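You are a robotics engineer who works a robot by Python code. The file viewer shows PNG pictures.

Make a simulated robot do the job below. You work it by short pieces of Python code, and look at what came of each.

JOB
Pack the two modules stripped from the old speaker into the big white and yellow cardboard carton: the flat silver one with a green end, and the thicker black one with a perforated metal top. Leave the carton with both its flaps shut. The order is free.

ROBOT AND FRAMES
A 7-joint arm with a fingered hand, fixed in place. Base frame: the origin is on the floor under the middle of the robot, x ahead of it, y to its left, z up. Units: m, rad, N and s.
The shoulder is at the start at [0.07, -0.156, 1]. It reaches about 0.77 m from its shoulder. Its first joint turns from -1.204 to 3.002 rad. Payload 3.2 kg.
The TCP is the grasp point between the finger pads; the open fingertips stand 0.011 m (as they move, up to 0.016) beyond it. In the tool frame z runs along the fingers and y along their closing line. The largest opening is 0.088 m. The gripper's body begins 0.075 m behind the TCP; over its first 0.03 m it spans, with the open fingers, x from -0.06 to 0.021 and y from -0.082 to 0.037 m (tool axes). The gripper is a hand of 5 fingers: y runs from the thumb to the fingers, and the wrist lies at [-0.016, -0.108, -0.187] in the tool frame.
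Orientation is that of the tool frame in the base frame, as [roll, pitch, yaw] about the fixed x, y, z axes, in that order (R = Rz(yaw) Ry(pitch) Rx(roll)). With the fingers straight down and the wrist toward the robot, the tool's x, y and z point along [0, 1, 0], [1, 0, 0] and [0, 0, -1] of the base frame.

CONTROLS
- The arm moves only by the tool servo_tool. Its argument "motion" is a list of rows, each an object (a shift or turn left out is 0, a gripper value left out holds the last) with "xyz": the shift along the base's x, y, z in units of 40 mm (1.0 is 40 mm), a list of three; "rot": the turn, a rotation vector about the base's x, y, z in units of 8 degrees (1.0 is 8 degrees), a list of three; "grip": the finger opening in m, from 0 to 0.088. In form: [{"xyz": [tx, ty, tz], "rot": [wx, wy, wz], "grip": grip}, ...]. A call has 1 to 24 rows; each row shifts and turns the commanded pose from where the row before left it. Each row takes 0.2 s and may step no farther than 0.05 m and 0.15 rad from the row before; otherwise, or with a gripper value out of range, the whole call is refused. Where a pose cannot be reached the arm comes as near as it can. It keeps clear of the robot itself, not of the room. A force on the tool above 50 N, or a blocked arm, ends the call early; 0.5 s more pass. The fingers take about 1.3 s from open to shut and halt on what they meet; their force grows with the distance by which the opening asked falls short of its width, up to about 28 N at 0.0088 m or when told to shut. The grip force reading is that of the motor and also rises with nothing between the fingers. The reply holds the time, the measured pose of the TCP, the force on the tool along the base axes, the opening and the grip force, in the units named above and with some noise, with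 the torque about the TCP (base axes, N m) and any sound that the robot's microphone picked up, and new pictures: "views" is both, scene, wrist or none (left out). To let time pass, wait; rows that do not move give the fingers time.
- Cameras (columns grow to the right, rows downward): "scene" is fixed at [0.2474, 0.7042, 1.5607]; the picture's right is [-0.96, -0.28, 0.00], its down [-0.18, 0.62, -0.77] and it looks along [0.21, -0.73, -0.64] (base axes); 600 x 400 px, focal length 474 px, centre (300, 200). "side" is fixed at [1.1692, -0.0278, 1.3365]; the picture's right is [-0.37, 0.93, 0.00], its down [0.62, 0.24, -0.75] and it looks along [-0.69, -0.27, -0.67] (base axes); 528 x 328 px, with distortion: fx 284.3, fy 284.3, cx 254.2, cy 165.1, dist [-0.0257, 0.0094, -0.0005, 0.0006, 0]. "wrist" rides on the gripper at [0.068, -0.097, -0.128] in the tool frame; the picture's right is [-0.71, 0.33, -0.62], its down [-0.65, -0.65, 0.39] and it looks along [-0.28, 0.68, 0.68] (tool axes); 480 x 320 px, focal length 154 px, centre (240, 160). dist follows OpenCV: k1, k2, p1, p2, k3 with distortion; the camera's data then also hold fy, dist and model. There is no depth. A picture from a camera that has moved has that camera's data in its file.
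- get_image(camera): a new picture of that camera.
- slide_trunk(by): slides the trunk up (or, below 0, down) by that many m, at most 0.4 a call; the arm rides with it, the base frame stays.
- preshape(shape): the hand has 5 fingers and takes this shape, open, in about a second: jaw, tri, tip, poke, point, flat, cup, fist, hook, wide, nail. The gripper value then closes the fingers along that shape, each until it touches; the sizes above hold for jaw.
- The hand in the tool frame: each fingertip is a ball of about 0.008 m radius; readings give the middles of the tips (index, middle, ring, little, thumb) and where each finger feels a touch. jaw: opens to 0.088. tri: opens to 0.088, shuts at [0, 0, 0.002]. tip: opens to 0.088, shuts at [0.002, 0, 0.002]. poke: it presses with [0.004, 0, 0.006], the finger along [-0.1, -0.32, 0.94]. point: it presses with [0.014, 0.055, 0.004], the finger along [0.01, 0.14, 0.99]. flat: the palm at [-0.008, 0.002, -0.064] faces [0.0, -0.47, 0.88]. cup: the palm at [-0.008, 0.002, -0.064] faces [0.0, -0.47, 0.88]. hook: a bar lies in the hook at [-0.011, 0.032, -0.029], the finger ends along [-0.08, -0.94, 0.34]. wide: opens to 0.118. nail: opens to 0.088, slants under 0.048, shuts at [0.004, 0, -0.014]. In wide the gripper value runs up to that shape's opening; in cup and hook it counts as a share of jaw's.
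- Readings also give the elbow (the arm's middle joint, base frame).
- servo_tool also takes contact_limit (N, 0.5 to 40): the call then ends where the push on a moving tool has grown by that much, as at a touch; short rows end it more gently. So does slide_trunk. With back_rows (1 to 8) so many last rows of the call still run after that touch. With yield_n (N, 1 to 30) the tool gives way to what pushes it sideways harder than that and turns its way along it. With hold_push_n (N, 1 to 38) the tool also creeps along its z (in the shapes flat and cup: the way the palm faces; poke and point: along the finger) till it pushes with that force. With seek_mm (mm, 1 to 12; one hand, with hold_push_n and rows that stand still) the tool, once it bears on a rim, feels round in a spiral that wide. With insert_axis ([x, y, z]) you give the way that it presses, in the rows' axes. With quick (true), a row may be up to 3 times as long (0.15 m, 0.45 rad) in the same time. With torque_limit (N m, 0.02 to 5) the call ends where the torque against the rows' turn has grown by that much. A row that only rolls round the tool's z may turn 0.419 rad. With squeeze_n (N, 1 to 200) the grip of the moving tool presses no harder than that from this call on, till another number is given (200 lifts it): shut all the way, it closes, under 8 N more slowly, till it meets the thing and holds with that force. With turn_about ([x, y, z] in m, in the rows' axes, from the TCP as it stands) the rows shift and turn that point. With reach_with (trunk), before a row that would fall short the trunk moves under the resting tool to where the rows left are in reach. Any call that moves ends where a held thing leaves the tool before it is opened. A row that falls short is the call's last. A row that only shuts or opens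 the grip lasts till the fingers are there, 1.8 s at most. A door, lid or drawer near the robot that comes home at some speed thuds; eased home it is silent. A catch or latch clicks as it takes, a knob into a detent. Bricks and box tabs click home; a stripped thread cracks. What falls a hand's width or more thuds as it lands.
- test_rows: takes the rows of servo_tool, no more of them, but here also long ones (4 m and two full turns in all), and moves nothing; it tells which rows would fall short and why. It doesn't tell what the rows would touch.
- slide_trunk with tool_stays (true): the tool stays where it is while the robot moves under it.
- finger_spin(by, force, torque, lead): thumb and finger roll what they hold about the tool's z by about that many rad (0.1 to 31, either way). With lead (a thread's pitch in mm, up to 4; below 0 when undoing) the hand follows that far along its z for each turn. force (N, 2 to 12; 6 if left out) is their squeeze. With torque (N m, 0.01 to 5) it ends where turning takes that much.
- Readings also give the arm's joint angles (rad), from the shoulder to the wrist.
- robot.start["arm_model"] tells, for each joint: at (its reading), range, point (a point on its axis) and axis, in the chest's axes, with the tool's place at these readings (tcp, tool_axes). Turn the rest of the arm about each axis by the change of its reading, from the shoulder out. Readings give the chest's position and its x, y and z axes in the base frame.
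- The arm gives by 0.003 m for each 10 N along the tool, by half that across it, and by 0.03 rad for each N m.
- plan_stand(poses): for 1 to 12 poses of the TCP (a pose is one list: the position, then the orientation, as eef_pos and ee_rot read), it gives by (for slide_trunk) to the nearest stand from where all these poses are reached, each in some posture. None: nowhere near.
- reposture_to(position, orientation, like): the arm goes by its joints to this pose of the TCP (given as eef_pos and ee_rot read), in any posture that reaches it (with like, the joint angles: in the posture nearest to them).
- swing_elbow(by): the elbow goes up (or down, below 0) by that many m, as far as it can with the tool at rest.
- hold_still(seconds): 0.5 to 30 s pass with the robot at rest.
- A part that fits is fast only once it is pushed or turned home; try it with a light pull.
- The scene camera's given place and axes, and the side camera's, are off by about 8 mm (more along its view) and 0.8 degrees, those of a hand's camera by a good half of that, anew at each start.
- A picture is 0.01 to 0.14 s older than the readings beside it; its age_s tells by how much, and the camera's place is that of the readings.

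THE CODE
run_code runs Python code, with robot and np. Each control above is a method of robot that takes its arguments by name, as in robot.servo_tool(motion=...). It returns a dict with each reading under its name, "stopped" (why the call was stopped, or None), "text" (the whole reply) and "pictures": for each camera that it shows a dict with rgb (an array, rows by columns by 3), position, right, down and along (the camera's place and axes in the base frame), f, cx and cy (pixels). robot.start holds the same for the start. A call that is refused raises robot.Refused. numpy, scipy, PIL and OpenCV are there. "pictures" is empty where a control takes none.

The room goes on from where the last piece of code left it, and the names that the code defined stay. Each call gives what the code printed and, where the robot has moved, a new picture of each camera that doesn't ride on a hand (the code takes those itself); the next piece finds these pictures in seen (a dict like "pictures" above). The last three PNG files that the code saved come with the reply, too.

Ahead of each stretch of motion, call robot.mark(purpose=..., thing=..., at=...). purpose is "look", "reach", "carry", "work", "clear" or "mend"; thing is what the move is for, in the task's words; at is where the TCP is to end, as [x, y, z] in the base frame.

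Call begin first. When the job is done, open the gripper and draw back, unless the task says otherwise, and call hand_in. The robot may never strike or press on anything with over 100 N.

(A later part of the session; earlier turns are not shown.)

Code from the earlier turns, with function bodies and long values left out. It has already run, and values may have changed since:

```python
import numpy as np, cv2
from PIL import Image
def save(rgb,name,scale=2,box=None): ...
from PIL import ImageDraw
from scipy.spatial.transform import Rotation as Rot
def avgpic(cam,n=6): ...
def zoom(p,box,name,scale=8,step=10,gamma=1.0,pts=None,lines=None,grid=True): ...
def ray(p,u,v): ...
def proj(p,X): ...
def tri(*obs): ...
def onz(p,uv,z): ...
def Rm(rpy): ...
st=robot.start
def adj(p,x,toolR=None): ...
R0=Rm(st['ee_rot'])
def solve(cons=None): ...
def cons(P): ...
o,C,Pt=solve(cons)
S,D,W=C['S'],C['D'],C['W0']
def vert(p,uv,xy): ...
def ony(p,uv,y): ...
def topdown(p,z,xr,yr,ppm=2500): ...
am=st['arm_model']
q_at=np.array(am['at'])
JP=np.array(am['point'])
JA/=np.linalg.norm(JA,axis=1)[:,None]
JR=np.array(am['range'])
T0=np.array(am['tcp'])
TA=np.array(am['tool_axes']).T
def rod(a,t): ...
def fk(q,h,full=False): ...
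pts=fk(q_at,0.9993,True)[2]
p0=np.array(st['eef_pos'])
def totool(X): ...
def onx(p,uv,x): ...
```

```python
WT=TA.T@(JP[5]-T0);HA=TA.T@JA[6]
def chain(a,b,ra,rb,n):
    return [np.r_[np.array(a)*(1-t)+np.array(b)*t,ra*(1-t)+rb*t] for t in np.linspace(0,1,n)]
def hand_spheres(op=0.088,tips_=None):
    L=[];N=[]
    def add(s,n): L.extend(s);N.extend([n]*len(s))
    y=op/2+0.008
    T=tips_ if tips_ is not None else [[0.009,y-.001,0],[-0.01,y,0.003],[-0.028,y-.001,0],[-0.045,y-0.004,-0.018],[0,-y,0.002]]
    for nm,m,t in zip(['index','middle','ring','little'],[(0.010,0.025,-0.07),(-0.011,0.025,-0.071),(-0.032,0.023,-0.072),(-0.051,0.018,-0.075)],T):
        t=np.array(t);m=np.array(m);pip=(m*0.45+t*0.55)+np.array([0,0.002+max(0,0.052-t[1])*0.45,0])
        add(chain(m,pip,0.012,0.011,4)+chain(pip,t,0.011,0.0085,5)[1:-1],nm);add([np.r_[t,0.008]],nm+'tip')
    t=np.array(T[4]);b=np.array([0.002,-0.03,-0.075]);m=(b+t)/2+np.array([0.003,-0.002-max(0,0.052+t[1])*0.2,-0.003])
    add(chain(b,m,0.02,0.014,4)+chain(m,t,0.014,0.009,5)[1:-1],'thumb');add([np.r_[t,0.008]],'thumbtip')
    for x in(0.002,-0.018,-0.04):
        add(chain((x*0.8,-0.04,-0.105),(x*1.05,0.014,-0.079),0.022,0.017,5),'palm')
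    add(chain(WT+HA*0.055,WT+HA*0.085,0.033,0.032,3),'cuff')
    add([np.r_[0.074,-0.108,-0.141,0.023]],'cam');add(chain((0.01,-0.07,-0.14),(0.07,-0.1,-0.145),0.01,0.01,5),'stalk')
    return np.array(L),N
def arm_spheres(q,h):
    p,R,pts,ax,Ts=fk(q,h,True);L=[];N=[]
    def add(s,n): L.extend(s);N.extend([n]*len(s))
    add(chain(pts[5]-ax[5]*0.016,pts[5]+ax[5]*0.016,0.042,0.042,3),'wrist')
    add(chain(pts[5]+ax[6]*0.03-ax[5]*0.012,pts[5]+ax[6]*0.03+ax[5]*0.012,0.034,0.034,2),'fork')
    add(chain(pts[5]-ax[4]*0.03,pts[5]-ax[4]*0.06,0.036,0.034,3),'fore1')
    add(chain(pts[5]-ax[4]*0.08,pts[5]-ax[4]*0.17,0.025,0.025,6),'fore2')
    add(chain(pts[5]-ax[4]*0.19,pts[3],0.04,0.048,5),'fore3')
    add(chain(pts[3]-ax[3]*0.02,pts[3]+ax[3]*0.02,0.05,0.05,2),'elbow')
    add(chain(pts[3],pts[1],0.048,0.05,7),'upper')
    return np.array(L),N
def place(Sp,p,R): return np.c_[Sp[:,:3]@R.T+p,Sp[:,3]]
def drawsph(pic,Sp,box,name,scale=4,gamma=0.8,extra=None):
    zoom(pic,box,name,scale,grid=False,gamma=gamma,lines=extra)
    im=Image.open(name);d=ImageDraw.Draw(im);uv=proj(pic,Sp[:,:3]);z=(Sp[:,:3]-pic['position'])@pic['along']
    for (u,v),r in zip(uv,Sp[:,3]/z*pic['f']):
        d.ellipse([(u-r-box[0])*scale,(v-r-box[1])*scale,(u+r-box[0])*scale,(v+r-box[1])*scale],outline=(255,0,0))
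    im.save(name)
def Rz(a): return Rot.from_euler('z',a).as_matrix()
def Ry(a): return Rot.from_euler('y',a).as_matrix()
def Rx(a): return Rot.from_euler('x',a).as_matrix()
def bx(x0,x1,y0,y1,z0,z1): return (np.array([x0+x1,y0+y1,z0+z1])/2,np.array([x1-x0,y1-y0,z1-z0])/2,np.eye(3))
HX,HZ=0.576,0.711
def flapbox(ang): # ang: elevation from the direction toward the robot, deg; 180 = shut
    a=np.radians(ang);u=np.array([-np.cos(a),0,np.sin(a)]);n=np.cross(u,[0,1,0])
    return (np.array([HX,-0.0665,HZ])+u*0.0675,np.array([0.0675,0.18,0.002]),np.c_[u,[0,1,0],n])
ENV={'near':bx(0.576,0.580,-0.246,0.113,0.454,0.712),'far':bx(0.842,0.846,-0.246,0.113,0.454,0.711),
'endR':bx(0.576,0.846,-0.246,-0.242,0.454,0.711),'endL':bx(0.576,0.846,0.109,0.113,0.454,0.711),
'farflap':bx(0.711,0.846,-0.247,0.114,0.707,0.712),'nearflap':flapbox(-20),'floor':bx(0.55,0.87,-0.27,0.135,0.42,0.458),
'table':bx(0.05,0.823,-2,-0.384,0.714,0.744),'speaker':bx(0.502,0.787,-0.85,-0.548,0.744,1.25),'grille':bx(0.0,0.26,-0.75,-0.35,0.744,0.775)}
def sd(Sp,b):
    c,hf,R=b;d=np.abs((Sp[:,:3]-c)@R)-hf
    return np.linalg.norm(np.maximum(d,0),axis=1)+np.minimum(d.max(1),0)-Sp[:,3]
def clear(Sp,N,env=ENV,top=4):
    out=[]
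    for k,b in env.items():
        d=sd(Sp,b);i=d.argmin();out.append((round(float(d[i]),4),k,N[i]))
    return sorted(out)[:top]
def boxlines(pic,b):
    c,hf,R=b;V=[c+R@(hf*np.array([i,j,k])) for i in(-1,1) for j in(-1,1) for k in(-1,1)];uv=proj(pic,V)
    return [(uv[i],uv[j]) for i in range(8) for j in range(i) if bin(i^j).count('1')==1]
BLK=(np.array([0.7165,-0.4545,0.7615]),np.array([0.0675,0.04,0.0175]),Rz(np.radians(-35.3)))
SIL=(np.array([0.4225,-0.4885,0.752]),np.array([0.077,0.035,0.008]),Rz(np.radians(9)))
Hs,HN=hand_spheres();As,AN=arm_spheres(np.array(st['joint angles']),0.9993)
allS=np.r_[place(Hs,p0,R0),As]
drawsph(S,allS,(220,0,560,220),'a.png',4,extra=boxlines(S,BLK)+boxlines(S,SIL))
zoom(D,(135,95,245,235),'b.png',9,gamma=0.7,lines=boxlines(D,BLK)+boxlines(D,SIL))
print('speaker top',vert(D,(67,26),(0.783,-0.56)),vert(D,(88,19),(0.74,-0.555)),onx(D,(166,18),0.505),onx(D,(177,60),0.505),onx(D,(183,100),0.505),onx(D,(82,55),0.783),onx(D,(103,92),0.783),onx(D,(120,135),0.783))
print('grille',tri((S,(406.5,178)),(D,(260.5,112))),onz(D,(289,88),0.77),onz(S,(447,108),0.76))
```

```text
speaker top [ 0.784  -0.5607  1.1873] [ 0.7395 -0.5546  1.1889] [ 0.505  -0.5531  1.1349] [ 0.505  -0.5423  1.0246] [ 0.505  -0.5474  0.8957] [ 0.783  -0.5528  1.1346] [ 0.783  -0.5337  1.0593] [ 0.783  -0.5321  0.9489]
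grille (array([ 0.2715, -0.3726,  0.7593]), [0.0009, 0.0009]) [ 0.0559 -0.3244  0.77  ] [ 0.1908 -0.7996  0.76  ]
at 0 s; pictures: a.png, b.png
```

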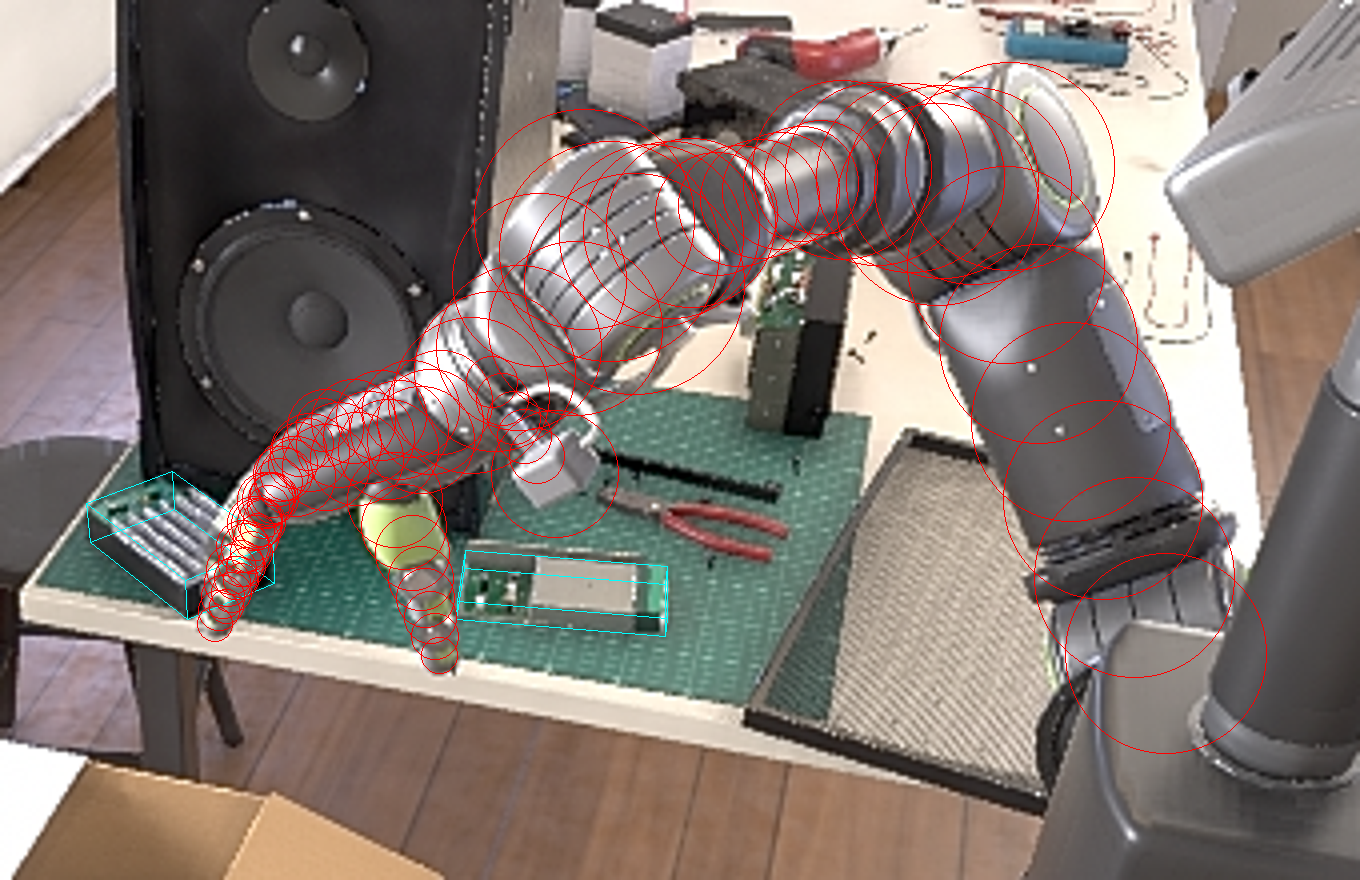

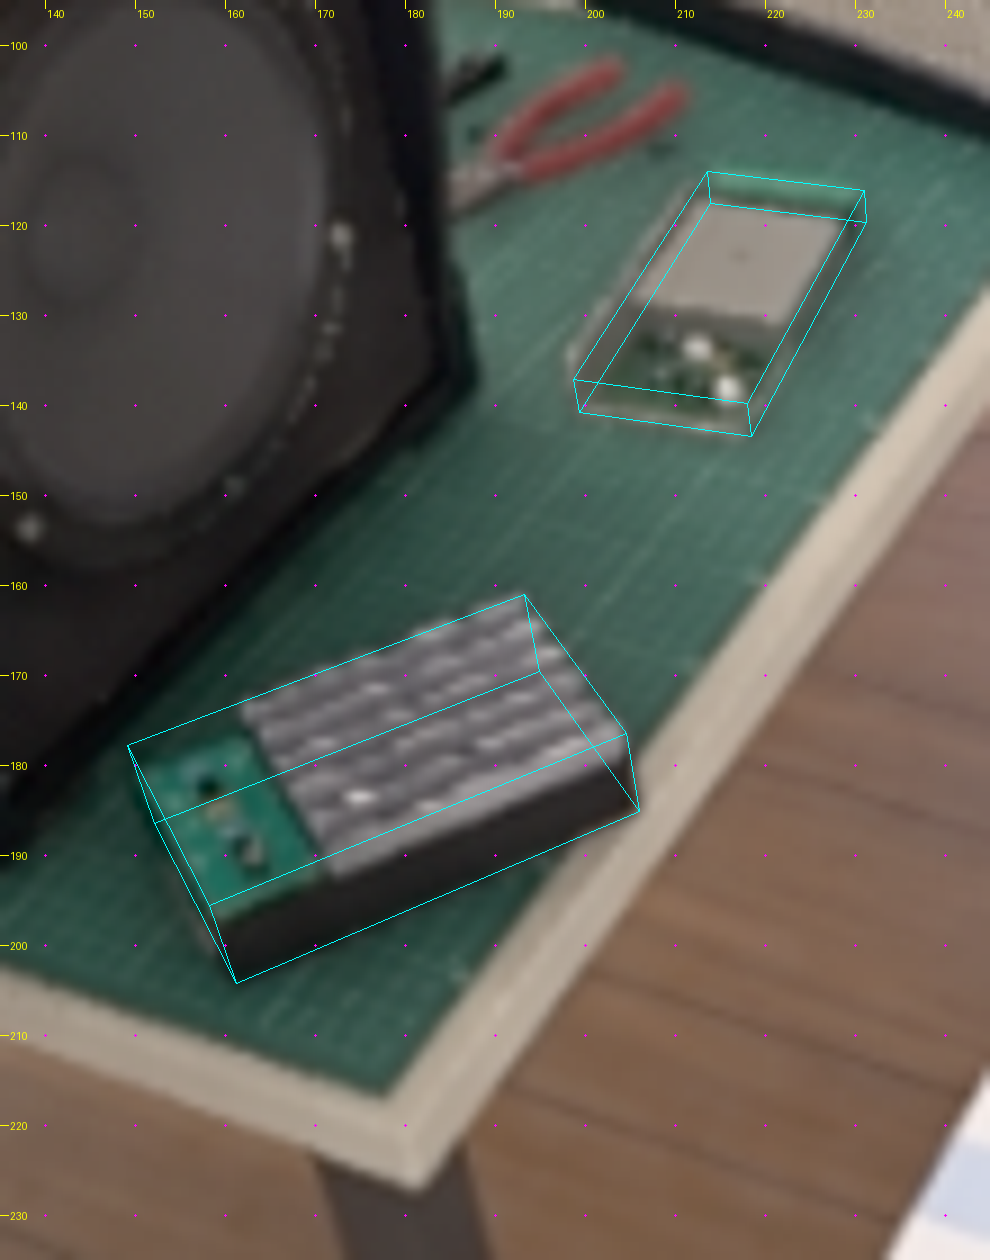

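```python
from scipy.optimize import minimize
ENV['speaker']=bx(0.502,0.787,-0.85,-0.548,0.744,1.25);ENV['spk2']=bx(0.502,0.787,-0.85,-0.532,0.84,1.12)
ENV['grille']=bx(0.0,0.275,-0.8,-0.32,0.744,0.772)
LO=np.maximum(JR[:,0],-9)+0.03;HI=JR[:,1]-0.03
def ik(p,R,h,q0,iters=60,w=0.0):
    q=np.array(q0,float)
    for i in range(iters):
        pp,RR,pts,ax,_=fk(q,h,True)
        e=np.r_[p-pp,0.25*Rot.from_matrix(R@RR.T).as_rotvec()]
        if np.linalg.norm(e)<2e-5:break
        J=np.r_[np.cross(ax,pp-pts).T,0.25*ax.T]
        free=np.ones(7)
        for k in range(3):
            Jf=J*free;dq=Jf.T@np.linalg.solve(Jf@Jf.T+1e-5*np.eye(6),e)
            bad=((q<=LO+1e-9)&(dq<0))|((q>=HI-1e-9)&(dq>0))
            if not bad.any():break
            free[bad]=0
        dq*=min(1,0.2/max(1e-9,np.abs(dq).max()));q=np.clip(q+dq,LO,HI)
    return q,np.linalg.norm(e)
def grasp(box,side,theta,d,zt,roll=0,lat=0):
    # module long axis e (away from robot). side=-1: tool y = left of e ; side=+1: tool y = right of e
    c,hf,Rb=box;e=Rb[:,0];l=Rb[:,1];th=np.radians(theta)
    y=-side*l;z=e*np.sin(th)-np.array([0,0,1.])*np.cos(th);x=np.cross(y,z);R=np.c_[x,y,z]
    R=Rot.from_rotvec(e*np.radians(roll)).as_matrix()@R
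    p=c+e*(d-hf[0])+l*lat;p[2]=zt
    return p,R
def boxpts(box,n=(7,4,2)):
    c,hf,Rb=box;g=np.array(np.meshgrid(*[np.linspace(-1,1,k) for k in n],indexing='ij')).reshape(3,-1).T*hf
    return c+g@Rb.T
def held(box,p,R):
    X=(boxpts(box)-p)@R;return np.c_[X,np.zeros(len(X))]
def body(q,h,Hs,HN,M=None):
    p,R=fk(q,h);As,AN=arm_spheres(q,h);Sp=np.r_[place(Hs,p,R),As];N=HN+AN
    if M is not None: Sp=np.r_[Sp,place(M,p,R)];N=N+['module']*len(M)
    return Sp,N
CART=['near','endR','endL','farflap','nearflap','far']
def deepest(M,op,ymod,R_init,marg=0.008,rmax=0.548,verbose=True):
    Hs,HN=hand_spheres(op+0.012)
    q0,e=ik(np.array([0.64,ymod,0.58]),R_init,0.78,[1.7,0.3,1.3,0.6,1.8,1.3,-1.5],200)
    def f(x):
        p,R=fk(x[:7],x[7]);m=place(M,p,R)[:,:3];return m[:,2].mean()*10+ 10*(m[:,1].mean()-ymod)**2*10+0.002*np.sum((x[:7]-q0)**2)
    def g(x):
        Sp,N=body(x[:7],x[7],Hs,HN,M);r=[sd(Sp,ENV[k])-marg for k in CART]
        pts=fk(x[:7],x[7],True)[2]
        return np.r_[np.concatenate(r),Sp[-len(M):,2]-0.458,rmax-np.linalg.norm(pts[5]-pts[1])]*10
    o_=minimize(f,np.r_[q0,0.78],constraints={'type':'ineq','fun':g},bounds=list(zip(LO+.05,HI-.05))+[(0.5,1.1)],method='SLSQP',options={'maxiter':100})
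    x=o_.x;p,R,pts,_,_=fk(x[:7],x[7],True);m=place(M,p,R)[:,:3]
    if verbose:
        print('ok',o_.success,'minc %.4f'%g(x).min(),'tcp',p,'wrist',pts[5],'h %.3f'%x[7],'com',m.mean(0),'low',m[m[:,2].argmin()],'top %.3f'%m[:,2].max());print('   q',x[:7],'axis',R@HA,'x',R[:,0],'y',R[:,1])
        print('   ',clear(*body(x[:7],x[7],Hs,HN,M),top=6))
    return x
Rin=Ry(np.radians(22))@R0
for nm,box,side,th,d,zt,op,ym in [('blk',BLK,-1,45,0.03,0.761,0.08,0.0),('blk',BLK,-1,45,0.03,0.761,0.08,-0.06),('blk',BLK,-1,45,0.03,0.761,0.08,-0.16),('sil',SIL,1,25,0.045,0.758,0.068,-0.16),('sil',SIL,-1,20,0.04,0.756,0.068,-0.16),('sil',SIL,-1,20,0.04,0.756,0.068,0.0),('sil',SIL,1,25,0.045,0.758,0.068,0.0)]:
    p,R=grasp(box,side,th,d,zt);print(nm,side,th,ym);deepest(held(box,p,R),op,ym,Rin)
```

```text
blk -1 45 0.0
ok False minc 0.0001 tcp [-0.2613  0.0079  0.498 ] wrist [-0.1114 -0.1047  0.6057] h 1.017 com [-0.2977 -0.0011  0.498 ] low [-0.3675  0.0008  0.458 ] top 0.538
   q [ 0.2738  0.2993  0.4844  1.4386  2.5597 -0.1487 -2.6612] axis [-0.6775  0.4228 -0.6018] x [ 0.5294  0.8484 -0.    ] y [ 0.     -0.0001 -1.    ]
    [(0.0372, 'grille', 'elbow'), (0.1052, 'table', 'elbow'), (0.2935, 'nearflap', 'elbow'), (0.4078, 'near', 'elbow'), (0.4099, 'endR', 'elbow'), (0.4528, 'spk2', 'elbow')]
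blk -1 45 -0.06
ok False minc -1.1261 tcp [ 0.2666 -0.0865  0.3966] wrist [ 0.38   -0.2514  0.4784] h 0.766 com [ 0.2436 -0.0651  0.4171] low [ 0.2599 -0.0975  0.3454] top 0.489
   q [ 0.5618  1.0678  1.9028  1.5559  2.2055  1.5242 -1.1885] axis [-0.6332  0.6696 -0.3882] x [ 0.6279  0.1512 -0.7634] y [-0.7425 -0.1778 -0.6459]
    [(0.0023, 'table', 'elbow'), (0.0124, 'grille', 'upper'), (0.1012, 'floor', 'cam'), (0.1332, 'near', 'cam'), (0.1407, 'endR', 'cam'), (0.1428, 'nearflap', 'wrist')]
blk -1 45 -0.16
ok False minc 0.0000 tcp [ 0.1025 -0.1226  0.498 ] wrist [ 0.2621 -0.0242  0.6057] h 0.741 com [ 0.0976 -0.1598  0.498 ] low [ 0.1051 -0.2291  0.458 ] top 0.538
   q [ 2.1197  0.2591  0.6102  2.3513  2.3682  1.2377 -2.4924] axis [-0.6411 -0.4763 -0.6018] x [-0.5966  0.8026  0.0003] y [-0.0002  0.0003 -1.    ]
    [(0.0715, 'grille', 'elbow'), (0.1359, 'nearflap', 'fore3'), (0.1394, 'table', 'elbow'), (0.242, 'near', 'fore3'), (0.2602, 'endR', 'elbow'), (0.2671, 'floor', 'wrist')]
sil 1 25 -0.16
ok True minc -0.0000 tcp [ 0.6492 -0.1727  0.5342] wrist [ 0.6186 -0.1648  0.7481] h 0.761 com [ 0.645  -0.1475  0.5141] low [ 0.6695 -0.0885  0.458 ] top 0.570
   q [ 1.8017  0.1166  0.3625  0.4979  2.5958  1.0944 -2.922 ] axis [ 0.2533 -0.1217 -0.9597] x [ 0.1095  0.9893 -0.0966] y [ 0.9201 -0.1376 -0.3668]
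    [(0.0, 'floor', 'module'), (0.008, 'endR', 'little'), (0.008, 'near', 'cam'), (0.0084, 'nearflap', 'fore1'), (0.0463, 'farflap', 'cuff'), (0.0846, 'grille', 'elbow')]
sil -1 20 -0.16
ok True minc 2.5587 tcp [-0.0866 -0.3005  0.8968] wrist [-0.112  -0.2926  0.6823] h 0.500 com [-0.056  -0.2811  0.9057] low [-0.1334 -0.2928  0.8727] top 0.939
   q [ 2.8871 -0.3214 -2.4856  2.2516  2.7823 -1.9271  1.096 ] axis [ 0.2279 -0.1247  0.9657] x [-0.9193 -0.3543  0.1712] y [ 0.3933 -0.8152  0.4251]
    [(0.0452, 'grille', 'palm'), (0.1156, 'table', 'palm'), (0.284, 'nearflap', 'elbow'), (0.404, 'near', 'elbow'), (0.4234, 'endR', 'elbow'), (0.43, 'floor', 'upper')]
sil -1 20 0.0
ok True minc -0.0000 tcp [0.6636 0.0095 0.5568] wrist [ 0.6127 -0.0735  0.7499] h 0.757 com [ 0.6496 -0.0128  0.5305] low [ 0.6525 -0.064   0.4628] top 0.598
   q [ 1.7863 -0.0022  0.5777  0.4979  2.7823  0.9708 -2.603 ] axis [ 0.3279  0.2745 -0.9039] x [0.2822 0.8847 0.371 ] y [ 0.9174 -0.1357 -0.3742]
    [(0.0048, 'floor', 'module'), (0.008, 'near', 'fork'), (0.008, 'nearflap', 'fore1'), (0.0456, 'farflap', 'cuff'), (0.059, 'endL', 'module'), (0.1146, 'grille', 'upper')]
sil 1 25 0.0
ok True minc -0.0000 tcp [ 0.651  -0.0427  0.5415] wrist [ 0.6149 -0.0896  0.7495] h 0.750 com [ 0.6475 -0.013   0.5285] low [0.6738 0.058  0.4901] top 0.567
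   q [ 1.8171 -0.0059  0.4388  0.4979  2.7823  1.0628 -2.8108] axis [ 0.2773  0.1255 -0.9525] x [0.1187 0.9794 0.1635] y [ 0.9283 -0.0511 -0.3682]
    [(0.008, 'near', 'fork'), (0.0081, 'nearflap', 'fore1'), (0.0321, 'floor', 'module'), (0.0436, 'endL', 'module'), (0.0479, 'farflap', 'cuff'), (0.0998, 'endR', 'wrist')]
at 0 s; pictures: none, as the robot has not moved
```

```python
def pose_body(p,R,Hs,HN,M,h):
    # hand + rough straight forearm toward the shoulder
    w=p+R@WT;sh=np.array([0.071,-0.1554,h]);u=(sh-w)/np.linalg.norm(sh-w);a=R@HA
    k=np.cross(a,u);k/=np.linalg.norm(k)
    L=chain(w-k*0.016,w+k*0.016,0.042,0.042,3)+chain(w+a*0.03-k*0.012,w+a*0.03+k*0.012,0.034,0.034,2)+chain(w+u*0.03,w+u*0.06,0.036,0.034,3)+chain(w+u*0.08,w+u*0.17,0.025,0.025,4)
    Sp=np.r_[place(Hs,p,R),np.array(L)];N=HN+['wrist']*3+['fork']*2+['fore']*7
    if M is not None: Sp=np.r_[Sp,place(M,p,R)];N=N+['module']*len(M)
    return Sp,N,np.linalg.norm(sh-w)
def deepest(M,op,ymod,R_init,marg=0.008,rmax=0.548,h=0.77):
    Hs,HN=hand_spheres(op+0.012)
    un=lambda x:(x[:3]*0.1,Rot.from_rotvec(x[3:6]).as_matrix()@R_init)
    def f(x):
        p,R=un(x);m=place(M,p,R)[:,:3];return m[:,2].mean()*10+2*m[:,2].min()+ 100*(m[:,1].mean()-ymod)**2+0.3*(R[:,1]@[0,1,0])**2
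    def g(x):
        p,R=un(x);Sp,N,r_=pose_body(p,R,Hs,HN,M,h);r=[sd(Sp,ENV[k])-marg for k in CART]
        return np.r_[np.concatenate(r),Sp[-len(M):,2]-0.458,Sp[-len(M):,0]-0.585,rmax-r_]*10
    o_=minimize(f,np.r_[6.45,ymod*10,5.8,0,0,0],constraints={'type':'ineq','fun':g},bounds=[(6.2,7.5),(-2.2,1),(5,7)]+[(-.8,.8)]*3,method='SLSQP',options={'maxiter':100})
    p,R=un(o_.x);m=place(M,p,R)[:,:3];Sp,N,r_=pose_body(p,R,Hs,HN,M,h)
    print('ok',o_.success,'tcp',p,'wrist',p+R@WT,'r %.3f'%r_,'com',m.mean(0),'low',m[m[:,2].argmin()],'yr %.3f %.3f'%(m[:,1].min(),m[:,1].max()));print('   rv',np.degrees(o_.x[3:]).round(1),'axis',R@HA,'x',R[:,0],'y',R[:,1])
    print('   ',clear(Sp,N,top=6))
    return p,R
for nm,box,side,th,d,zt,op in [('blk',BLK,-1,45,0.03,0.761,0.08),('sil',SIL,1,25,0.045,0.758,0.068),('sil',SIL,-1,20,0.04,0.756,0.068)]:
  for ym in(0.02,-0.04,-0.16):
    p,R=grasp(box,side,th,d,zt);print(nm,side,th,ym);deepest(held(box,p,R),op,ym,Rin)
Hs,HN=hand_spheres(0.11)
for th in (40,45,50,55):
  for d in(0.02,0.03):
    p,R=grasp(BLK,-1,th,d,0.761);w=p+R@WT
    Sp,N,r_=pose_body(p,R,Hs,HN,None,w[2]+0.02);print(th,d,p,w,round(r_,3),clear(Sp,N),Sp[N.index('cam')])
```

```text
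blk -1 45 0.02
ok False tcp [0.645  0.0404 0.5595] wrist [ 0.6155 -0.0004  0.7698] r 0.566 com [0.6351 0.0165 0.5323] low [ 0.6496 -0.0105  0.458 ] yr -0.041 0.074
   rv [ 6.5  0.  -0. ] axis [ 0.2573  0.1114 -0.9599] x [0.0009 0.9933 0.1155] y [ 0.9266  0.0426 -0.3737]
    [(-0.0, 'floor', 'module'), (0.0006, 'near', 'module'), (0.008, 'endL', 'cam'), (0.011, 'nearflap', 'cam'), (0.044, 'farflap', 'cuff'), (0.134, 'far', 'little')]
blk -1 45 -0.04
ok False tcp [ 0.6452 -0.0172  0.5587] wrist [ 0.616  -0.0546  0.7697] r 0.554 com [ 0.6353 -0.0415  0.5319] low [ 0.6495 -0.0696  0.458 ] yr -0.099 0.016
   rv [ 5.6  0.1 -0.1] axis [ 0.2555  0.0961 -0.962 ] x [0.0025 0.995  0.1001] y [ 0.9259  0.0355 -0.3761]
    [(0.0, 'floor', 'module'), (0.0006, 'near', 'module'), (0.0103, 'nearflap', 'cam'), (0.0437, 'farflap', 'cuff'), (0.0512, 'endL', 'cam'), (0.1338, 'far', 'little')]
blk -1 45 -0.16
ok False tcp [ 0.646  -0.1655  0.5577] wrist [ 0.6181 -0.1985  0.7695] r 0.549 com [ 0.6358 -0.1902  0.5315] low [ 0.6493 -0.22    0.458 ] yr -0.248 -0.132
   rv [ 4.4  0.5 -0.5] axis [ 0.2493  0.0751 -0.9655] x [0.0092 0.9968 0.0799] y [ 0.9234  0.0222 -0.3831]
    [(-0.0, 'floor', 'module'), (0.0005, 'endR', 'module'), (0.0006, 'near', 'module'), (0.0108, 'nearflap', 'cam'), (0.0423, 'farflap', 'cuff'), (0.1293, 'table', 'wrist')]
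sil 1 25 0.02
ok True tcp [0.6629 0.0155 0.5577] wrist [ 0.609  -0.052   0.7559] r 0.548 com [0.6598 0.0462 0.5472] low [0.6878 0.121  0.5184] yr -0.031 0.123
   rv [15.1 -5.7 -5.3] axis [ 0.3607  0.2218 -0.9059] x [0.0784 0.9607 0.2664] y [ 0.9593  0.     -0.2823]
    [(0.008, 'endL', 'module'), (0.008, 'near', 'fork'), (0.008, 'nearflap', 'fore'), (0.0447, 'farflap', 'cuff'), (0.0604, 'floor', 'module'), (0.1192, 'far', 'index')]
sil 1 25 -0.04
ok True tcp [ 0.6443 -0.0769  0.5411] wrist [ 0.6141 -0.084   0.7551] r 0.548 com [ 0.6414 -0.05    0.5231] low [0.6689 0.0118 0.4716] yr -0.129 0.029
   rv [-1.3  0.3 -9.2] axis [ 0.247  -0.06   -0.9672] x [ 0.1604  0.9868 -0.0203] y [ 0.9119 -0.156  -0.3797]
    [(0.008, 'near', 'fork'), (0.008, 'nearflap', 'fore'), (0.0136, 'floor', 'module'), (0.0495, 'farflap', 'cuff'), (0.079, 'endL', 'cam'), (0.0968, 'endR', 'little')]
sil 1 25 -0.16
ok True tcp [ 0.6411 -0.1741  0.5409] wrist [ 0.6188 -0.1498  0.7546] r 0.548 com [ 0.6367 -0.1503  0.5191] low [ 0.6603 -0.0962  0.458 ] yr -0.226 -0.075
   rv [-10.1   1.8  -7.4] axis [ 0.2147 -0.1979 -0.9564] x [ 0.1261  0.9767 -0.1738] y [ 0.9027 -0.1857 -0.3882]
    [(0.0, 'floor', 'module'), (0.008, 'endR', 'little'), (0.008, 'near', 'cam'), (0.008, 'nearflap', 'fore'), (0.0471, 'farflap', 'cuff'), (0.1362, 'far', 'index')]
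sil -1 20 0.02
ok True tcp [0.6516 0.032  0.563 ] wrist [ 0.6098 -0.0566  0.7558] r 0.548 com [0.6416 0.0078 0.5366] low [ 0.6534 -0.0429  0.4694] yr -0.054 0.069
   rv [21.5 -1.2 -8.5] axis [ 0.3012  0.3149 -0.9001] x [0.1406 0.9189 0.3685] y [ 0.9345 -0.0002 -0.356 ]
    [(0.008, 'near', 'fork'), (0.008, 'nearflap', 'fore'), (0.0114, 'floor', 'module'), (0.0396, 'endL', 'module'), (0.0485, 'farflap', 'cuff'), (0.1291, 'far', 'index')]
sil -1 20 -0.04
ok True tcp [ 0.6477 -0.0141  0.5496] wrist [ 0.612  -0.0696  0.7555] r 0.548 com [ 0.6388 -0.0431  0.528 ] low [ 0.6532 -0.104   0.4705] yr -0.113 0.026
   rv [11.4 -0.7 -5.2] axis [ 0.2777  0.1683 -0.9458] x [0.0901 0.9756 0.2   ] y [ 0.931  -0.0112 -0.365 ]
    [(0.008, 'near', 'module'), (0.008, 'nearflap', 'fore'), (0.0125, 'floor', 'module'), (0.049, 'farflap', 'cuff'), (0.0602, 'endL', 'cam'), (0.1204, 'endR', 'wrist')]
sil -1 20 -0.16
ok False tcp [ 0.62 -0.22  0.5 ] wrist [ 0.5575 -0.4156  0.5676] r 0.588 com [ 0.6497 -0.2242  0.478 ] low [ 0.6929 -0.2538  0.4111] yr -0.266 -0.182
   rv [ 45.8 -45.8  45.8] axis [ 0.4008  0.8884 -0.224 ] x [-0.8399  0.4539  0.2976] y [0.5335 0.5896 0.6064]
    [(-0.0189, 'floor', 'module'), (-0.0132, 'endR', 'ring'), (-0.0015, 'near', 'module'), (0.0731, 'table', 'fore'), (0.0811, 'nearflap', 'fore'), (0.1087, 'far', 'module')]
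40 0.02 [ 0.6777 -0.4271  0.761 ] [ 0.5277 -0.4527  0.9145] 0.545 [(0.0075, 'table', 'thumbtip'), (0.0279, 'spk2', 'wrist'), (0.0439, 'speaker', 'wrist'), (0.1247, 'farflap', 'indextip')] [ 0.4951 -0.4301  0.8214  0.023 ]
40 0.03 [ 0.6859 -0.4328  0.761 ] [ 0.5358 -0.4585  0.9145] 0.555 [(0.0046, 'table', 'indextip'), (0.0222, 'spk2', 'wrist'), (0.0382, 'speaker', 'wrist'), (0.1302, 'farflap', 'indextip')] [ 0.5033 -0.4358  0.8214  0.023 ]
45 0.02 [ 0.6777 -0.4271  0.761 ] [ 0.5171 -0.4452  0.9046] 0.532 [(0.0075, 'table', 'indextip'), (0.0358, 'spk2', 'wrist'), (0.0518, 'speaker', 'wrist'), (0.1248, 'farflap', 'indextip')] [ 0.4912 -0.4273  0.8084  0.023 ]
45 0.03 [ 0.6859 -0.4328  0.761 ] [ 0.5252 -0.451   0.9046] 0.542 [(0.0039, 'table', 'indextip'), (0.0301, 'spk2', 'wrist'), (0.0461, 'speaker', 'wrist'), (0.1303, 'farflap', 'indextip')] [ 0.4994 -0.4331  0.8084  0.023 ]
50 0.02 [ 0.6777 -0.4271  0.761 ] [ 0.5072 -0.4383  0.8935] 0.52 [(0.0069, 'table', 'indextip'), (0.0433, 'spk2', 'wrist'), (0.0593, 'speaker', 'wrist'), (0.125, 'farflap', 'indextip')] [ 0.4884 -0.4253  0.7949  0.023 ]
50 0.03 [ 0.6859 -0.4328  0.761 ] [ 0.5154 -0.444   0.8935] 0.53 [(0.0033, 'table', 'indextip'), (0.0375, 'spk2', 'wrist'), (0.0535, 'speaker', 'wrist'), (0.1304, 'farflap', 'index')] [ 0.4965 -0.4311  0.7949  0.023 ]
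55 0.02 [ 0.6777 -0.4271  0.761 ] [ 0.4982 -0.4319  0.8814] 0.509 [(0.0063, 'table', 'indextip'), (0.0508, 'spk2', 'wrist'), (0.0606, 'speaker', 'thumbtip'), (0.1163, 'grille', 'fore')] [ 0.4864 -0.4239  0.7813  0.023 ]
55 0.03 [ 0.6859 -0.4328  0.761 ] [ 0.5064 -0.4377  0.8814] 0.519 [(0.0027, 'table', 'indextip'), (0.0446, 'spk2', 'wrist'), (0.0548, 'speaker', 'thumbtip'), (0.1211, 'grille', 'fore')] [ 0.4946 -0.4297  0.7813  0.023 ]
at 0 s; pictures: none, as the robot has not moved
```

```python
def rpy(R): return Rot.from_matrix(R).as_euler('xyz')
pS,RS=grasp(SIL,1,20,0.044,0.744+0.0145,roll=-2)
print('thumb/idx/mid heights',[(pS+RS@np.array(t)) for t in ([0,-0.042,0.002],[0.009,0.042,0],[-0.01,0.042,0.003])])
preS=pS+np.array([0,0.0,0.075])
qs=np.array(st['joint angles'])
def flip(q): 
    q=q.copy();q[4]-=np.pi*np.sign(q[4]);q[5]*=-1;q[6]-=np.pi*np.sign(q[6]);return q
def track(q,h,poses,n=10):
    out=[]
    p,R=fk(q,h)
    for (p2,R2) in poses:
        rv=Rot.from_matrix(R2@R.T).as_rotvec()
        for t in np.linspace(0,1,n+1)[1:]:
            q,e=ik(p+(p2-p)*t,Rot.from_rotvec(rv*t).as_matrix()@R,h,q);out.append((q.copy(),e))
        p,R=p2,R2
    return out
Hs,HN=hand_spheres(0.088)
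for q0 in (qs,flip(qs)):
    tr=track(q0,1.0,[(preS,RS),(pS,RS)])
    for q,e in tr[1::3]: print(q,round(e,4),fk(q,1,True)[2][3],clear(*body(q,1.0,Hs,HN),top=2))
    print()
def rows_to(p,R,poses,grip=None,step=0.04,astep=0.13):
    rows=[]
    for (p2,R2) in poses:
        rv=Rot.from_matrix(R2@R.T).as_rotvec();n=int(max(1,np.ceil(np.linalg.norm(p2-p)/step-1e-9),np.ceil(np.linalg.norm(rv)/astep-1e-9)))
        for i in range(n):
            r={'xyz':((p2-p)/n/0.04).tolist(),'rot':(np.degrees(rv)/n/8).tolist()}
            if grip is not None:r['grip']=grip
            rows.append(r)
        p,R=p2,R2
    return rows
t=robot.test_rows(motion=rows_to(p0,R0,[(preS,RS),(pS,RS)],step=0.05,astep=0.15));print(t)
pB,RB=grasp(BLK,-1,45,0.03,0.762)
print(robot.plan_stand(poses=[list(pB)+list(rpy(RB))]))
```

```text
thumb/idx/mid heights [array([ 0.384 , -0.4522,  0.7552]), array([ 0.4048, -0.5337,  0.763 ]), array([ 0.3882, -0.5366,  0.7537])]
[ 2.6377  0.8616  1.1503  2.0864  1.6757  1.4644 -1.7245] 0.0 [ 0.1684 -0.3271  1.1538] [(0.2315, 'grille', 'upper'), (0.2935, 'table', 'upper')]
[ 2.7417  1.5053  0.8766  2.3951  1.2339  1.6729 -1.6091] 0.0 [ 0.1022 -0.4019  1.0285] [(0.1887, 'grille', 'elbow'), (0.2167, 'table', 'elbow')]
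[ 2.6205  2.0929  0.8865  2.3368  0.726   1.7023 -1.7792] 0.0 [ 0.0341 -0.3817  0.9006] [(0.0614, 'grille', 'elbow'), (0.0899, 'table', 'elbow')]
[ 2.5759  2.2266  0.8825  2.0983  0.5582  1.5314 -1.7479] 0.0 [ 0.014  -0.3657  0.8776] [(0.0388, 'grille', 'elbow'), (0.0662, 'table', 'ringtip')]
[ 2.553   2.2579  0.842   2.0922  0.5193  1.4743 -1.7286] 0.0 [ 0.008  -0.3609  0.8725] [(0.0337, 'grille', 'elbow'), (0.0437, 'table', 'ringtip')]
[ 2.5341  2.284   0.7979  2.0791  0.48    1.4165 -1.707 ] 0.0 [ 0.003  -0.3566  0.8683] [(0.0212, 'table', 'ringtip'), (0.0295, 'grille', 'elbow')]
[ 2.5203  2.3053  0.7504  2.0592  0.4403  1.3587 -1.6832] 0.0 [-0.001  -0.3528  0.8647] [(-0.0013, 'table', 'ringtip'), (0.0259, 'grille', 'elbow')]

[ 2.6377  0.8616  1.1503  2.0864 -1.4659 -1.4644  1.4171] 0.0 [ 0.1684 -0.3271  1.1538] [(0.2315, 'grille', 'upper'), (0.2935, 'table', 'upper')]
[ 2.7416  1.5051  0.8766  2.395  -1.9077 -1.6728  1.5325] 0.0 [ 0.1022 -0.4019  1.0285] [(0.1888, 'grille', 'elbow'), (0.2168, 'table', 'elbow')]
[ 2.6206  2.0926  0.8864  2.3366 -2.4156 -1.7022  1.3625] 0.0 [ 0.0341 -0.3818  0.9007] [(0.0615, 'grille', 'elbow'), (0.0899, 'table', 'elbow')]
[ 2.576   2.2263  0.8823  2.0981 -2.5834 -1.5313  1.3938] 0.0 [ 0.0141 -0.3657  0.8776] [(0.0388, 'grille', 'elbow'), (0.0662, 'table', 'ringtip')]
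[ 2.553   2.2576  0.8418  2.092  -2.6222 -1.4742  1.4131] 0.0 [ 0.0081 -0.3609  0.8726] [(0.0337, 'grille', 'elbow'), (0.0437, 'table', 'ringtip')]
[ 2.5342  2.2837  0.7977  2.079  -2.6615 -1.4164  1.4347] 0.0 [ 0.003  -0.3566  0.8684] [(0.0212, 'table', 'ringtip'), (0.0295, 'grille', 'elbow')]
[ 2.5203  2.305   0.7502  2.059  -2.7013 -1.3586  1.4585] 0.0 [-0.0009 -0.3528  0.8647] [(-0.0013, 'table', 'ringtip'), (0.026, 'grille', 'elbow')]

{'stopped': None, 'text': 'every row is in reach\nfingertips at the last pose, as now bent (base frame): [[0.405, -0.541, 0.765], [0.389, -0.546, 0.755], [0.371, -0.548, 0.753], [0.347, -0.547, 0.765], [0.382, -0.442, 0.756]]', 'every row is in reach': '', 'fingertips at the last pose, as now bent (base frame)': [[0.405, -0.541, 0.765], [0.389, -0.546, 0.755], [0.371, -0.548, 0.753], [0.347, -0.547, 0.765], [0.382, -0.442, 0.756]], 'pictures': {}}
{'stopped': None, 'text': 'by: None', 'by': None, 'pictures': {}}
at 0 s; pictures: scene, side
```

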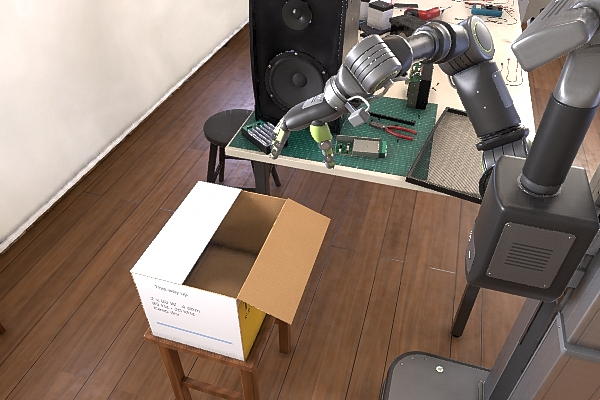

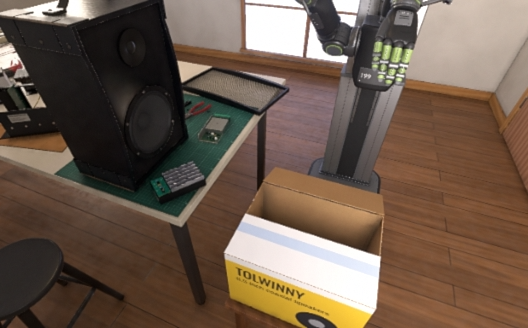

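```python
def pose(p,R): return [float(v) for v in list(p)+list(rpy(R))]
for th in(40,45,50,55,60):
    for d in(0.02,0.03):
        p,R=grasp(BLK,-1,th,d,0.762);w=p+R@WT
        print(th,d,'rh %.3f'%np.hypot(w[0]-0.071,w[1]+0.1554),'wz %.3f'%w[2],robot.plan_stand(poses=[pose(p,R)])['text'])
Rc=Rz(np.radians(-7))@Ry(np.radians(18))@R0
for wx in(0.58,0.59,0.60,0.61,0.615,0.62,0.624):
    w=np.array([wx,-0.15,0.755]);p=w-Rc@WT
    t=robot.test_rows(motion=rows_to(p0,R0,[(p+np.array([0,0,0.235]),Rc)],step=0.05,astep=0.15))
    print(wx,robot.plan_stand(poses=[pose(p,Rc)])['text'],'|',t['text'][:400])
```

```text
40 0.02 rh 0.545 wz 0.916 by: None
40 0.03 rh 0.555 wz 0.916 by: None
45 0.02 rh 0.532 wz 0.906 by: None
45 0.03 rh 0.542 wz 0.906 by: None
50 0.02 rh 0.520 wz 0.894 by: -0.1
50 0.03 rh 0.530 wz 0.894 by: None
55 0.02 rh 0.509 wz 0.882 by: -0.1
55 0.03 rh 0.519 wz 0.882 by: -0.1
60 0.02 rh 0.499 wz 0.869 by: -0.1
60 0.03 rh 0.509 wz 0.869 by: -0.1
0.58 by: -0.2 | every row is in reach
fingertips at the last pose, as now bent (base frame): [[0.675, -0.134, 0.766], [0.673, -0.153, 0.761], [0.671, -0.171, 0.765], [0.671, -0.189, 0.785], [0.577, -0.131, 0.794]]
0.59 by: -0.2 | every row is in reach
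fingertips at the last pose, as now bent (base frame): [[0.684, -0.134, 0.766], [0.683, -0.153, 0.761], [0.681, -0.171, 0.765], [0.681, -0.189, 0.785], [0.586, -0.131, 0.794]]
0.6 by: None | every row is in reach
fingertips at the last pose, as now bent (base frame): [[0.695, -0.134, 0.766], [0.693, -0.153, 0.761], [0.691, -0.171, 0.765], [0.691, -0.189, 0.785], [0.597, -0.131, 0.794]]
0.61 by: None | every row is in reach
fingertips at the last pose, as now bent (base frame): [[0.704, -0.134, 0.766], [0.703, -0.153, 0.761], [0.701, -0.171, 0.765], [0.701, -0.189, 0.785], [0.606, -0.131, 0.794]]
0.615 by: None | every row is in reach
fingertips at the last pose, as now bent (base frame): [[0.71, -0.134, 0.766], [0.708, -0.153, 0.761], [0.706, -0.171, 0.765], [0.706, -0.189, 0.785], [0.612, -0.131, 0.794]]
0.62 by: None | every row is in reach
fingertips at the last pose, as now bent (base frame): [[0.715, -0.134, 0.766], [0.713, -0.153, 0.761], [0.711, -0.171, 0.765], [0.711, -0.189, 0.785], [0.617, -0.131, 0.794]]
0.624 by: None | every row is in reach
fingertips at the last pose, as now bent (base frame): [[0.719, -0.134, 0.766], [0.717, -0.153, 0.761], [0.715, -0.171, 0.765], [0.715, -0.189, 0.785], [0.621, -0.131, 0.794]]
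at 0 s; pictures: scene, side
```

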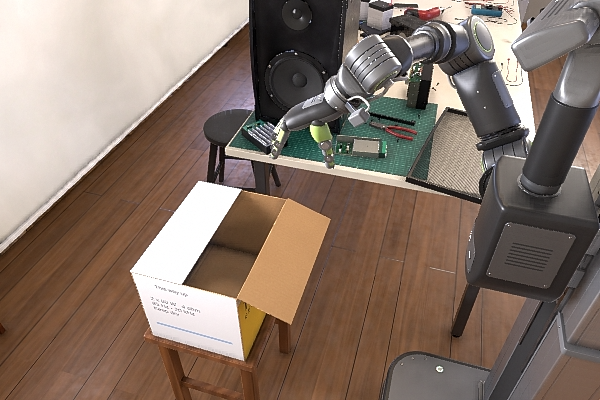

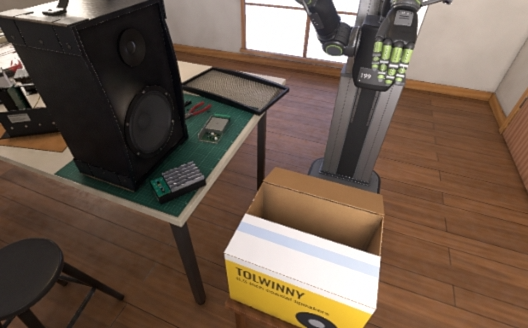

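```python
def manifold(p,R,h,q0,steps=40,ds=0.12):
    q,e=ik(p,R,h,q0,200);out=[q.copy()]
    for sg in(1,-1):
        qq=q.copy();prev=None;L=[]
        for i in range(steps):
            pp,RR,pts,ax,_=fk(qq,h,True);J=np.r_[np.cross(ax,pp-pts).T,ax.T];nv=np.linalg.svd(J)[2][-1]
            if prev is None: nv=nv*sg*np.sign(nv[2])
            elif nv@prev<0: nv=-nv
            prev=nv;q2=qq+ds*nv
            if (q2<LO).any() or (q2>HI).any():break
            qq,e=ik(p,R,h,q2)
            if e>1e-3:break
            L.append(qq.copy())
        out=out+L if sg==1 else L[::-1]+out
    return out
qa=track(flip(qs),1.0,[(preS,RS)])[-1][0]
man=manifold(preS,RS,1.0,qa)
for q in man[::3]:
    path=[qs+(q-qs)*t for t in np.linspace(0,1,21)]
    cl=min(clear(*body(x,1.0,Hs,HN),top=1)[0] for x in path)
    tc=np.array([fk(x,1.0)[0] for x in path]);u=(preS-p0)/np.linalg.norm(preS-p0);dv=tc-p0;dev=np.linalg.norm(dv-np.outer(dv@u,u),axis=1).max()
    print(q.round(2),fk(q,1,True)[2][3].round(3),cl,'dev %.2f len %.2f'%(dev,np.linalg.norm(np.diff(tc,axis=0),axis=1).sum()))
```

```text
[ 2.89  2.4   0.78  2.1  -2.76 -1.66  1.18] [ 0.048 -0.338  0.831] (-0.0037, 'grille', 'elbow') dev 0.33 len 1.04
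[ 2.66  2.26  0.86  2.1  -2.61 -1.58  1.34] [ 0.023 -0.361  0.867] (0.0291, 'grille', 'elbow') dev 0.30 len 1.01
[ 2.42  2.14  0.99  2.1  -2.5  -1.49  1.47] [ 0.006 -0.377  0.904] (0.0506, 'spk2', 'indextip') dev 0.28 len 0.99
[ 2.15  2.07  1.15  2.1  -2.41 -1.41  1.57] [-0.003 -0.386  0.938] (0.0556, 'spk2', 'indextip') dev 0.26 len 0.97
[ 1.88  2.03  1.34  2.1  -2.33 -1.33  1.65] [-0.008 -0.391  0.969] (0.0601, 'spk2', 'indextip') dev 0.25 len 0.96
[ 1.61  2.01  1.54  2.1  -2.27 -1.26  1.72] [-0.01  -0.392  0.997] (0.0636, 'spk2', 'indextip') dev 0.24 len 0.94
[ 1.33  2.02  1.74  2.1  -2.22 -1.18  1.79] [-0.009 -0.391  1.025] (0.0614, 'table', 'ringtip') dev 0.23 len 0.93
[ 1.06  2.05  1.94  2.1  -2.16 -1.09  1.86] [-0.005 -0.388  1.055] (0.0551, 'table', 'ringtip') dev 0.23 len 0.92
[ 0.79  2.12  2.11  2.1  -2.1  -0.98  1.94] [ 0.004 -0.38   1.088] (0.0502, 'table', 'ringtip') dev 0.24 len 0.90
[ 0.53  2.22  2.26  2.1  -2.04 -0.85  2.03] [ 0.019 -0.366  1.125] (0.0444, 'table', 'ringtip') dev 0.24 len 0.88
[ 0.29  2.37  2.35  2.1  -1.98 -0.69  2.14] [ 0.043 -0.343  1.163] (0.0437, 'table', 'ringtip') dev 0.25 len 0.86
at 0 s; pictures: none, as the robot has not moved
```

```python
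def cartpose(w,pitch,rollx,yaw):
    R=Rz(np.radians(yaw))@Rx(np.radians(rollx))@Ry(np.radians(pitch))@R0
    return np.array(w)-R@WT,R
R0=np.array([[0,1,0],[1,0,0],[0,0,-1.]])
def scan(M,op,wy,pitches,rolls,yaws,marg=0.009,r=0.547,h=0.775):
    Hs,HN=hand_spheres(op+0.014);out=[]
    for pi in pitches:
        for ro in rolls:
            for ya in yaws:
                for wz in np.arange(0.75,0.80,0.002):
                    w=np.array([0.071+np.sqrt(r*r-(wy+0.1554)**2-(wz-h)**2),wy,wz]);p,R=cartpose(w,pi,ro,ya)
                    Sp,N,_=pose_body(p,R,Hs,HN,M,h);m=Sp[-len(M):]
                    if m[:,2].min()<0.458: continue
                    c=min(sd(Sp,ENV[k]).min() for k in CART)
                    if c>=marg:
                        out.append((round(m[:,2].mean()+0.7*m[:,2].min(),4),pi,ro,ya,w.round(3),'tcp',p.round(3),'com',m[:,:3].mean(0).round(3),'low',m[m[:,2].argmin(),:3].round(3),round(c,3)));break
    out.sort(key=lambda t:t[0]);return out
MS=held(SIL,pS,RS)
for wy in(-0.14,-0.12):
    for r in scan(MS,0.068,wy,(14,18,22),(-20,-15,-10,-5),(-15,-8,0))[:8]: print(r)
    print()
```

```text
(np.float64(0.8525), 18, -10, -8, array([ 0.617, -0.14 ,  0.756]), 'tcp', array([ 0.659, -0.167,  0.545]), 'com', array([ 0.657, -0.141,  0.524]), 'low', array([ 0.687, -0.084,  0.469]), np.float64(0.01))
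(np.float64(0.8538), 22, -5, -15, array([ 0.617, -0.14 ,  0.756]), 'tcp', array([ 0.646, -0.15 ,  0.542]), 'com', array([ 0.646, -0.122,  0.523]), 'low', array([ 0.681, -0.064,  0.472]), np.float64(0.01))
(np.float64(0.8538), 22, -5, -8, array([ 0.617, -0.14 ,  0.756]), 'tcp', array([ 0.647, -0.147,  0.542]), 'com', array([ 0.644, -0.119,  0.523]), 'low', array([ 0.672, -0.057,  0.472]), np.float64(0.009))
(np.float64(0.8585), 18, -5, -15, array([ 0.617, -0.14 ,  0.756]), 'tcp', array([ 0.66 , -0.154,  0.544]), 'com', array([ 0.662, -0.126,  0.526]), 'low', array([ 0.7  , -0.069,  0.476]), np.float64(0.01))
(np.float64(0.8585), 18, -5, -8, array([ 0.617, -0.14 ,  0.756]), 'tcp', array([ 0.661, -0.148,  0.544]), 'com', array([ 0.66 , -0.121,  0.526]), 'low', array([ 0.691, -0.059,  0.476]), np.float64(0.01))
(np.float64(0.8591), 14, -10, -8, array([ 0.617, -0.14 ,  0.756]), 'tcp', array([ 0.673, -0.168,  0.549]), 'com', array([ 0.673, -0.142,  0.527]), 'low', array([ 0.706, -0.086,  0.474]), np.float64(0.01))
(np.float64(0.8652), 14, -5, -15, array([ 0.617, -0.14 ,  0.756]), 'tcp', array([ 0.674, -0.157,  0.548]), 'com', array([ 0.677, -0.13 ,  0.529]), 'low', array([ 0.718, -0.073,  0.481]), np.float64(0.01))
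(np.float64(0.8652), 14, -5, -8, array([ 0.617, -0.14 ,  0.756]), 'tcp', array([ 0.676, -0.15 ,  0.548]), 'com', array([ 0.675, -0.123,  0.529]), 'low', array([ 0.709, -0.061,  0.481]), np.float64(0.01))

(np.float64(0.8497), 18, -15, -15, array([ 0.617, -0.12 ,  0.756]), 'tcp', array([ 0.65 , -0.169,  0.548]), 'com', array([ 0.65 , -0.145,  0.525]), 'low', array([ 0.686, -0.097,  0.464]), np.float64(0.01))
(np.float64(0.8497), 18, -15, -8, array([ 0.617, -0.12 ,  0.756]), 'tcp', array([ 0.655, -0.165,  0.548]), 'com', array([ 0.653, -0.141,  0.525]), 'low', array([ 0.683, -0.089,  0.464]), np.float64(0.01))
(np.float64(0.8525), 18, -10, -15, array([ 0.617, -0.12 ,  0.756]), 'tcp', array([ 0.654, -0.152,  0.545]), 'com', array([ 0.656, -0.125,  0.524]), 'low', array([ 0.693, -0.073,  0.469]), np.float64(0.01))
(np.float64(0.8525), 18, -10, -8, array([ 0.617, -0.12 ,  0.756]), 'tcp', array([ 0.658, -0.147,  0.545]), 'com', array([ 0.656, -0.121,  0.524]), 'low', array([ 0.686, -0.064,  0.469]), np.float64(0.01))
(np.float64(0.8538), 22, -5, -15, array([ 0.617, -0.12 ,  0.756]), 'tcp', array([ 0.645, -0.13 ,  0.542]), 'com', array([ 0.645, -0.102,  0.523]), 'low', array([ 0.681, -0.044,  0.472]), np.float64(0.01))
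(np.float64(0.8562), 14, -15, -15, array([ 0.617, -0.12 ,  0.756]), 'tcp', array([ 0.664, -0.172,  0.552]), 'com', array([ 0.666, -0.148,  0.528]), 'low', array([ 0.705, -0.101,  0.469]), np.float64(0.009))
(np.float64(0.8562), 14, -15, -8, array([ 0.617, -0.12 ,  0.756]), 'tcp', array([ 0.67 , -0.166,  0.552]), 'com', array([ 0.669, -0.142,  0.528]), 'low', array([ 0.702, -0.09 ,  0.469]), np.float64(0.01))
(np.float64(0.8585), 18, -5, -15, array([ 0.617, -0.12 ,  0.756]), 'tcp', array([ 0.659, -0.134,  0.544]), 'com', array([ 0.661, -0.106,  0.526]), 'low', array([ 0.699, -0.049,  0.476]), np.float64(0.01))
at 0 s; pictures: none, as the robot has not moved
```

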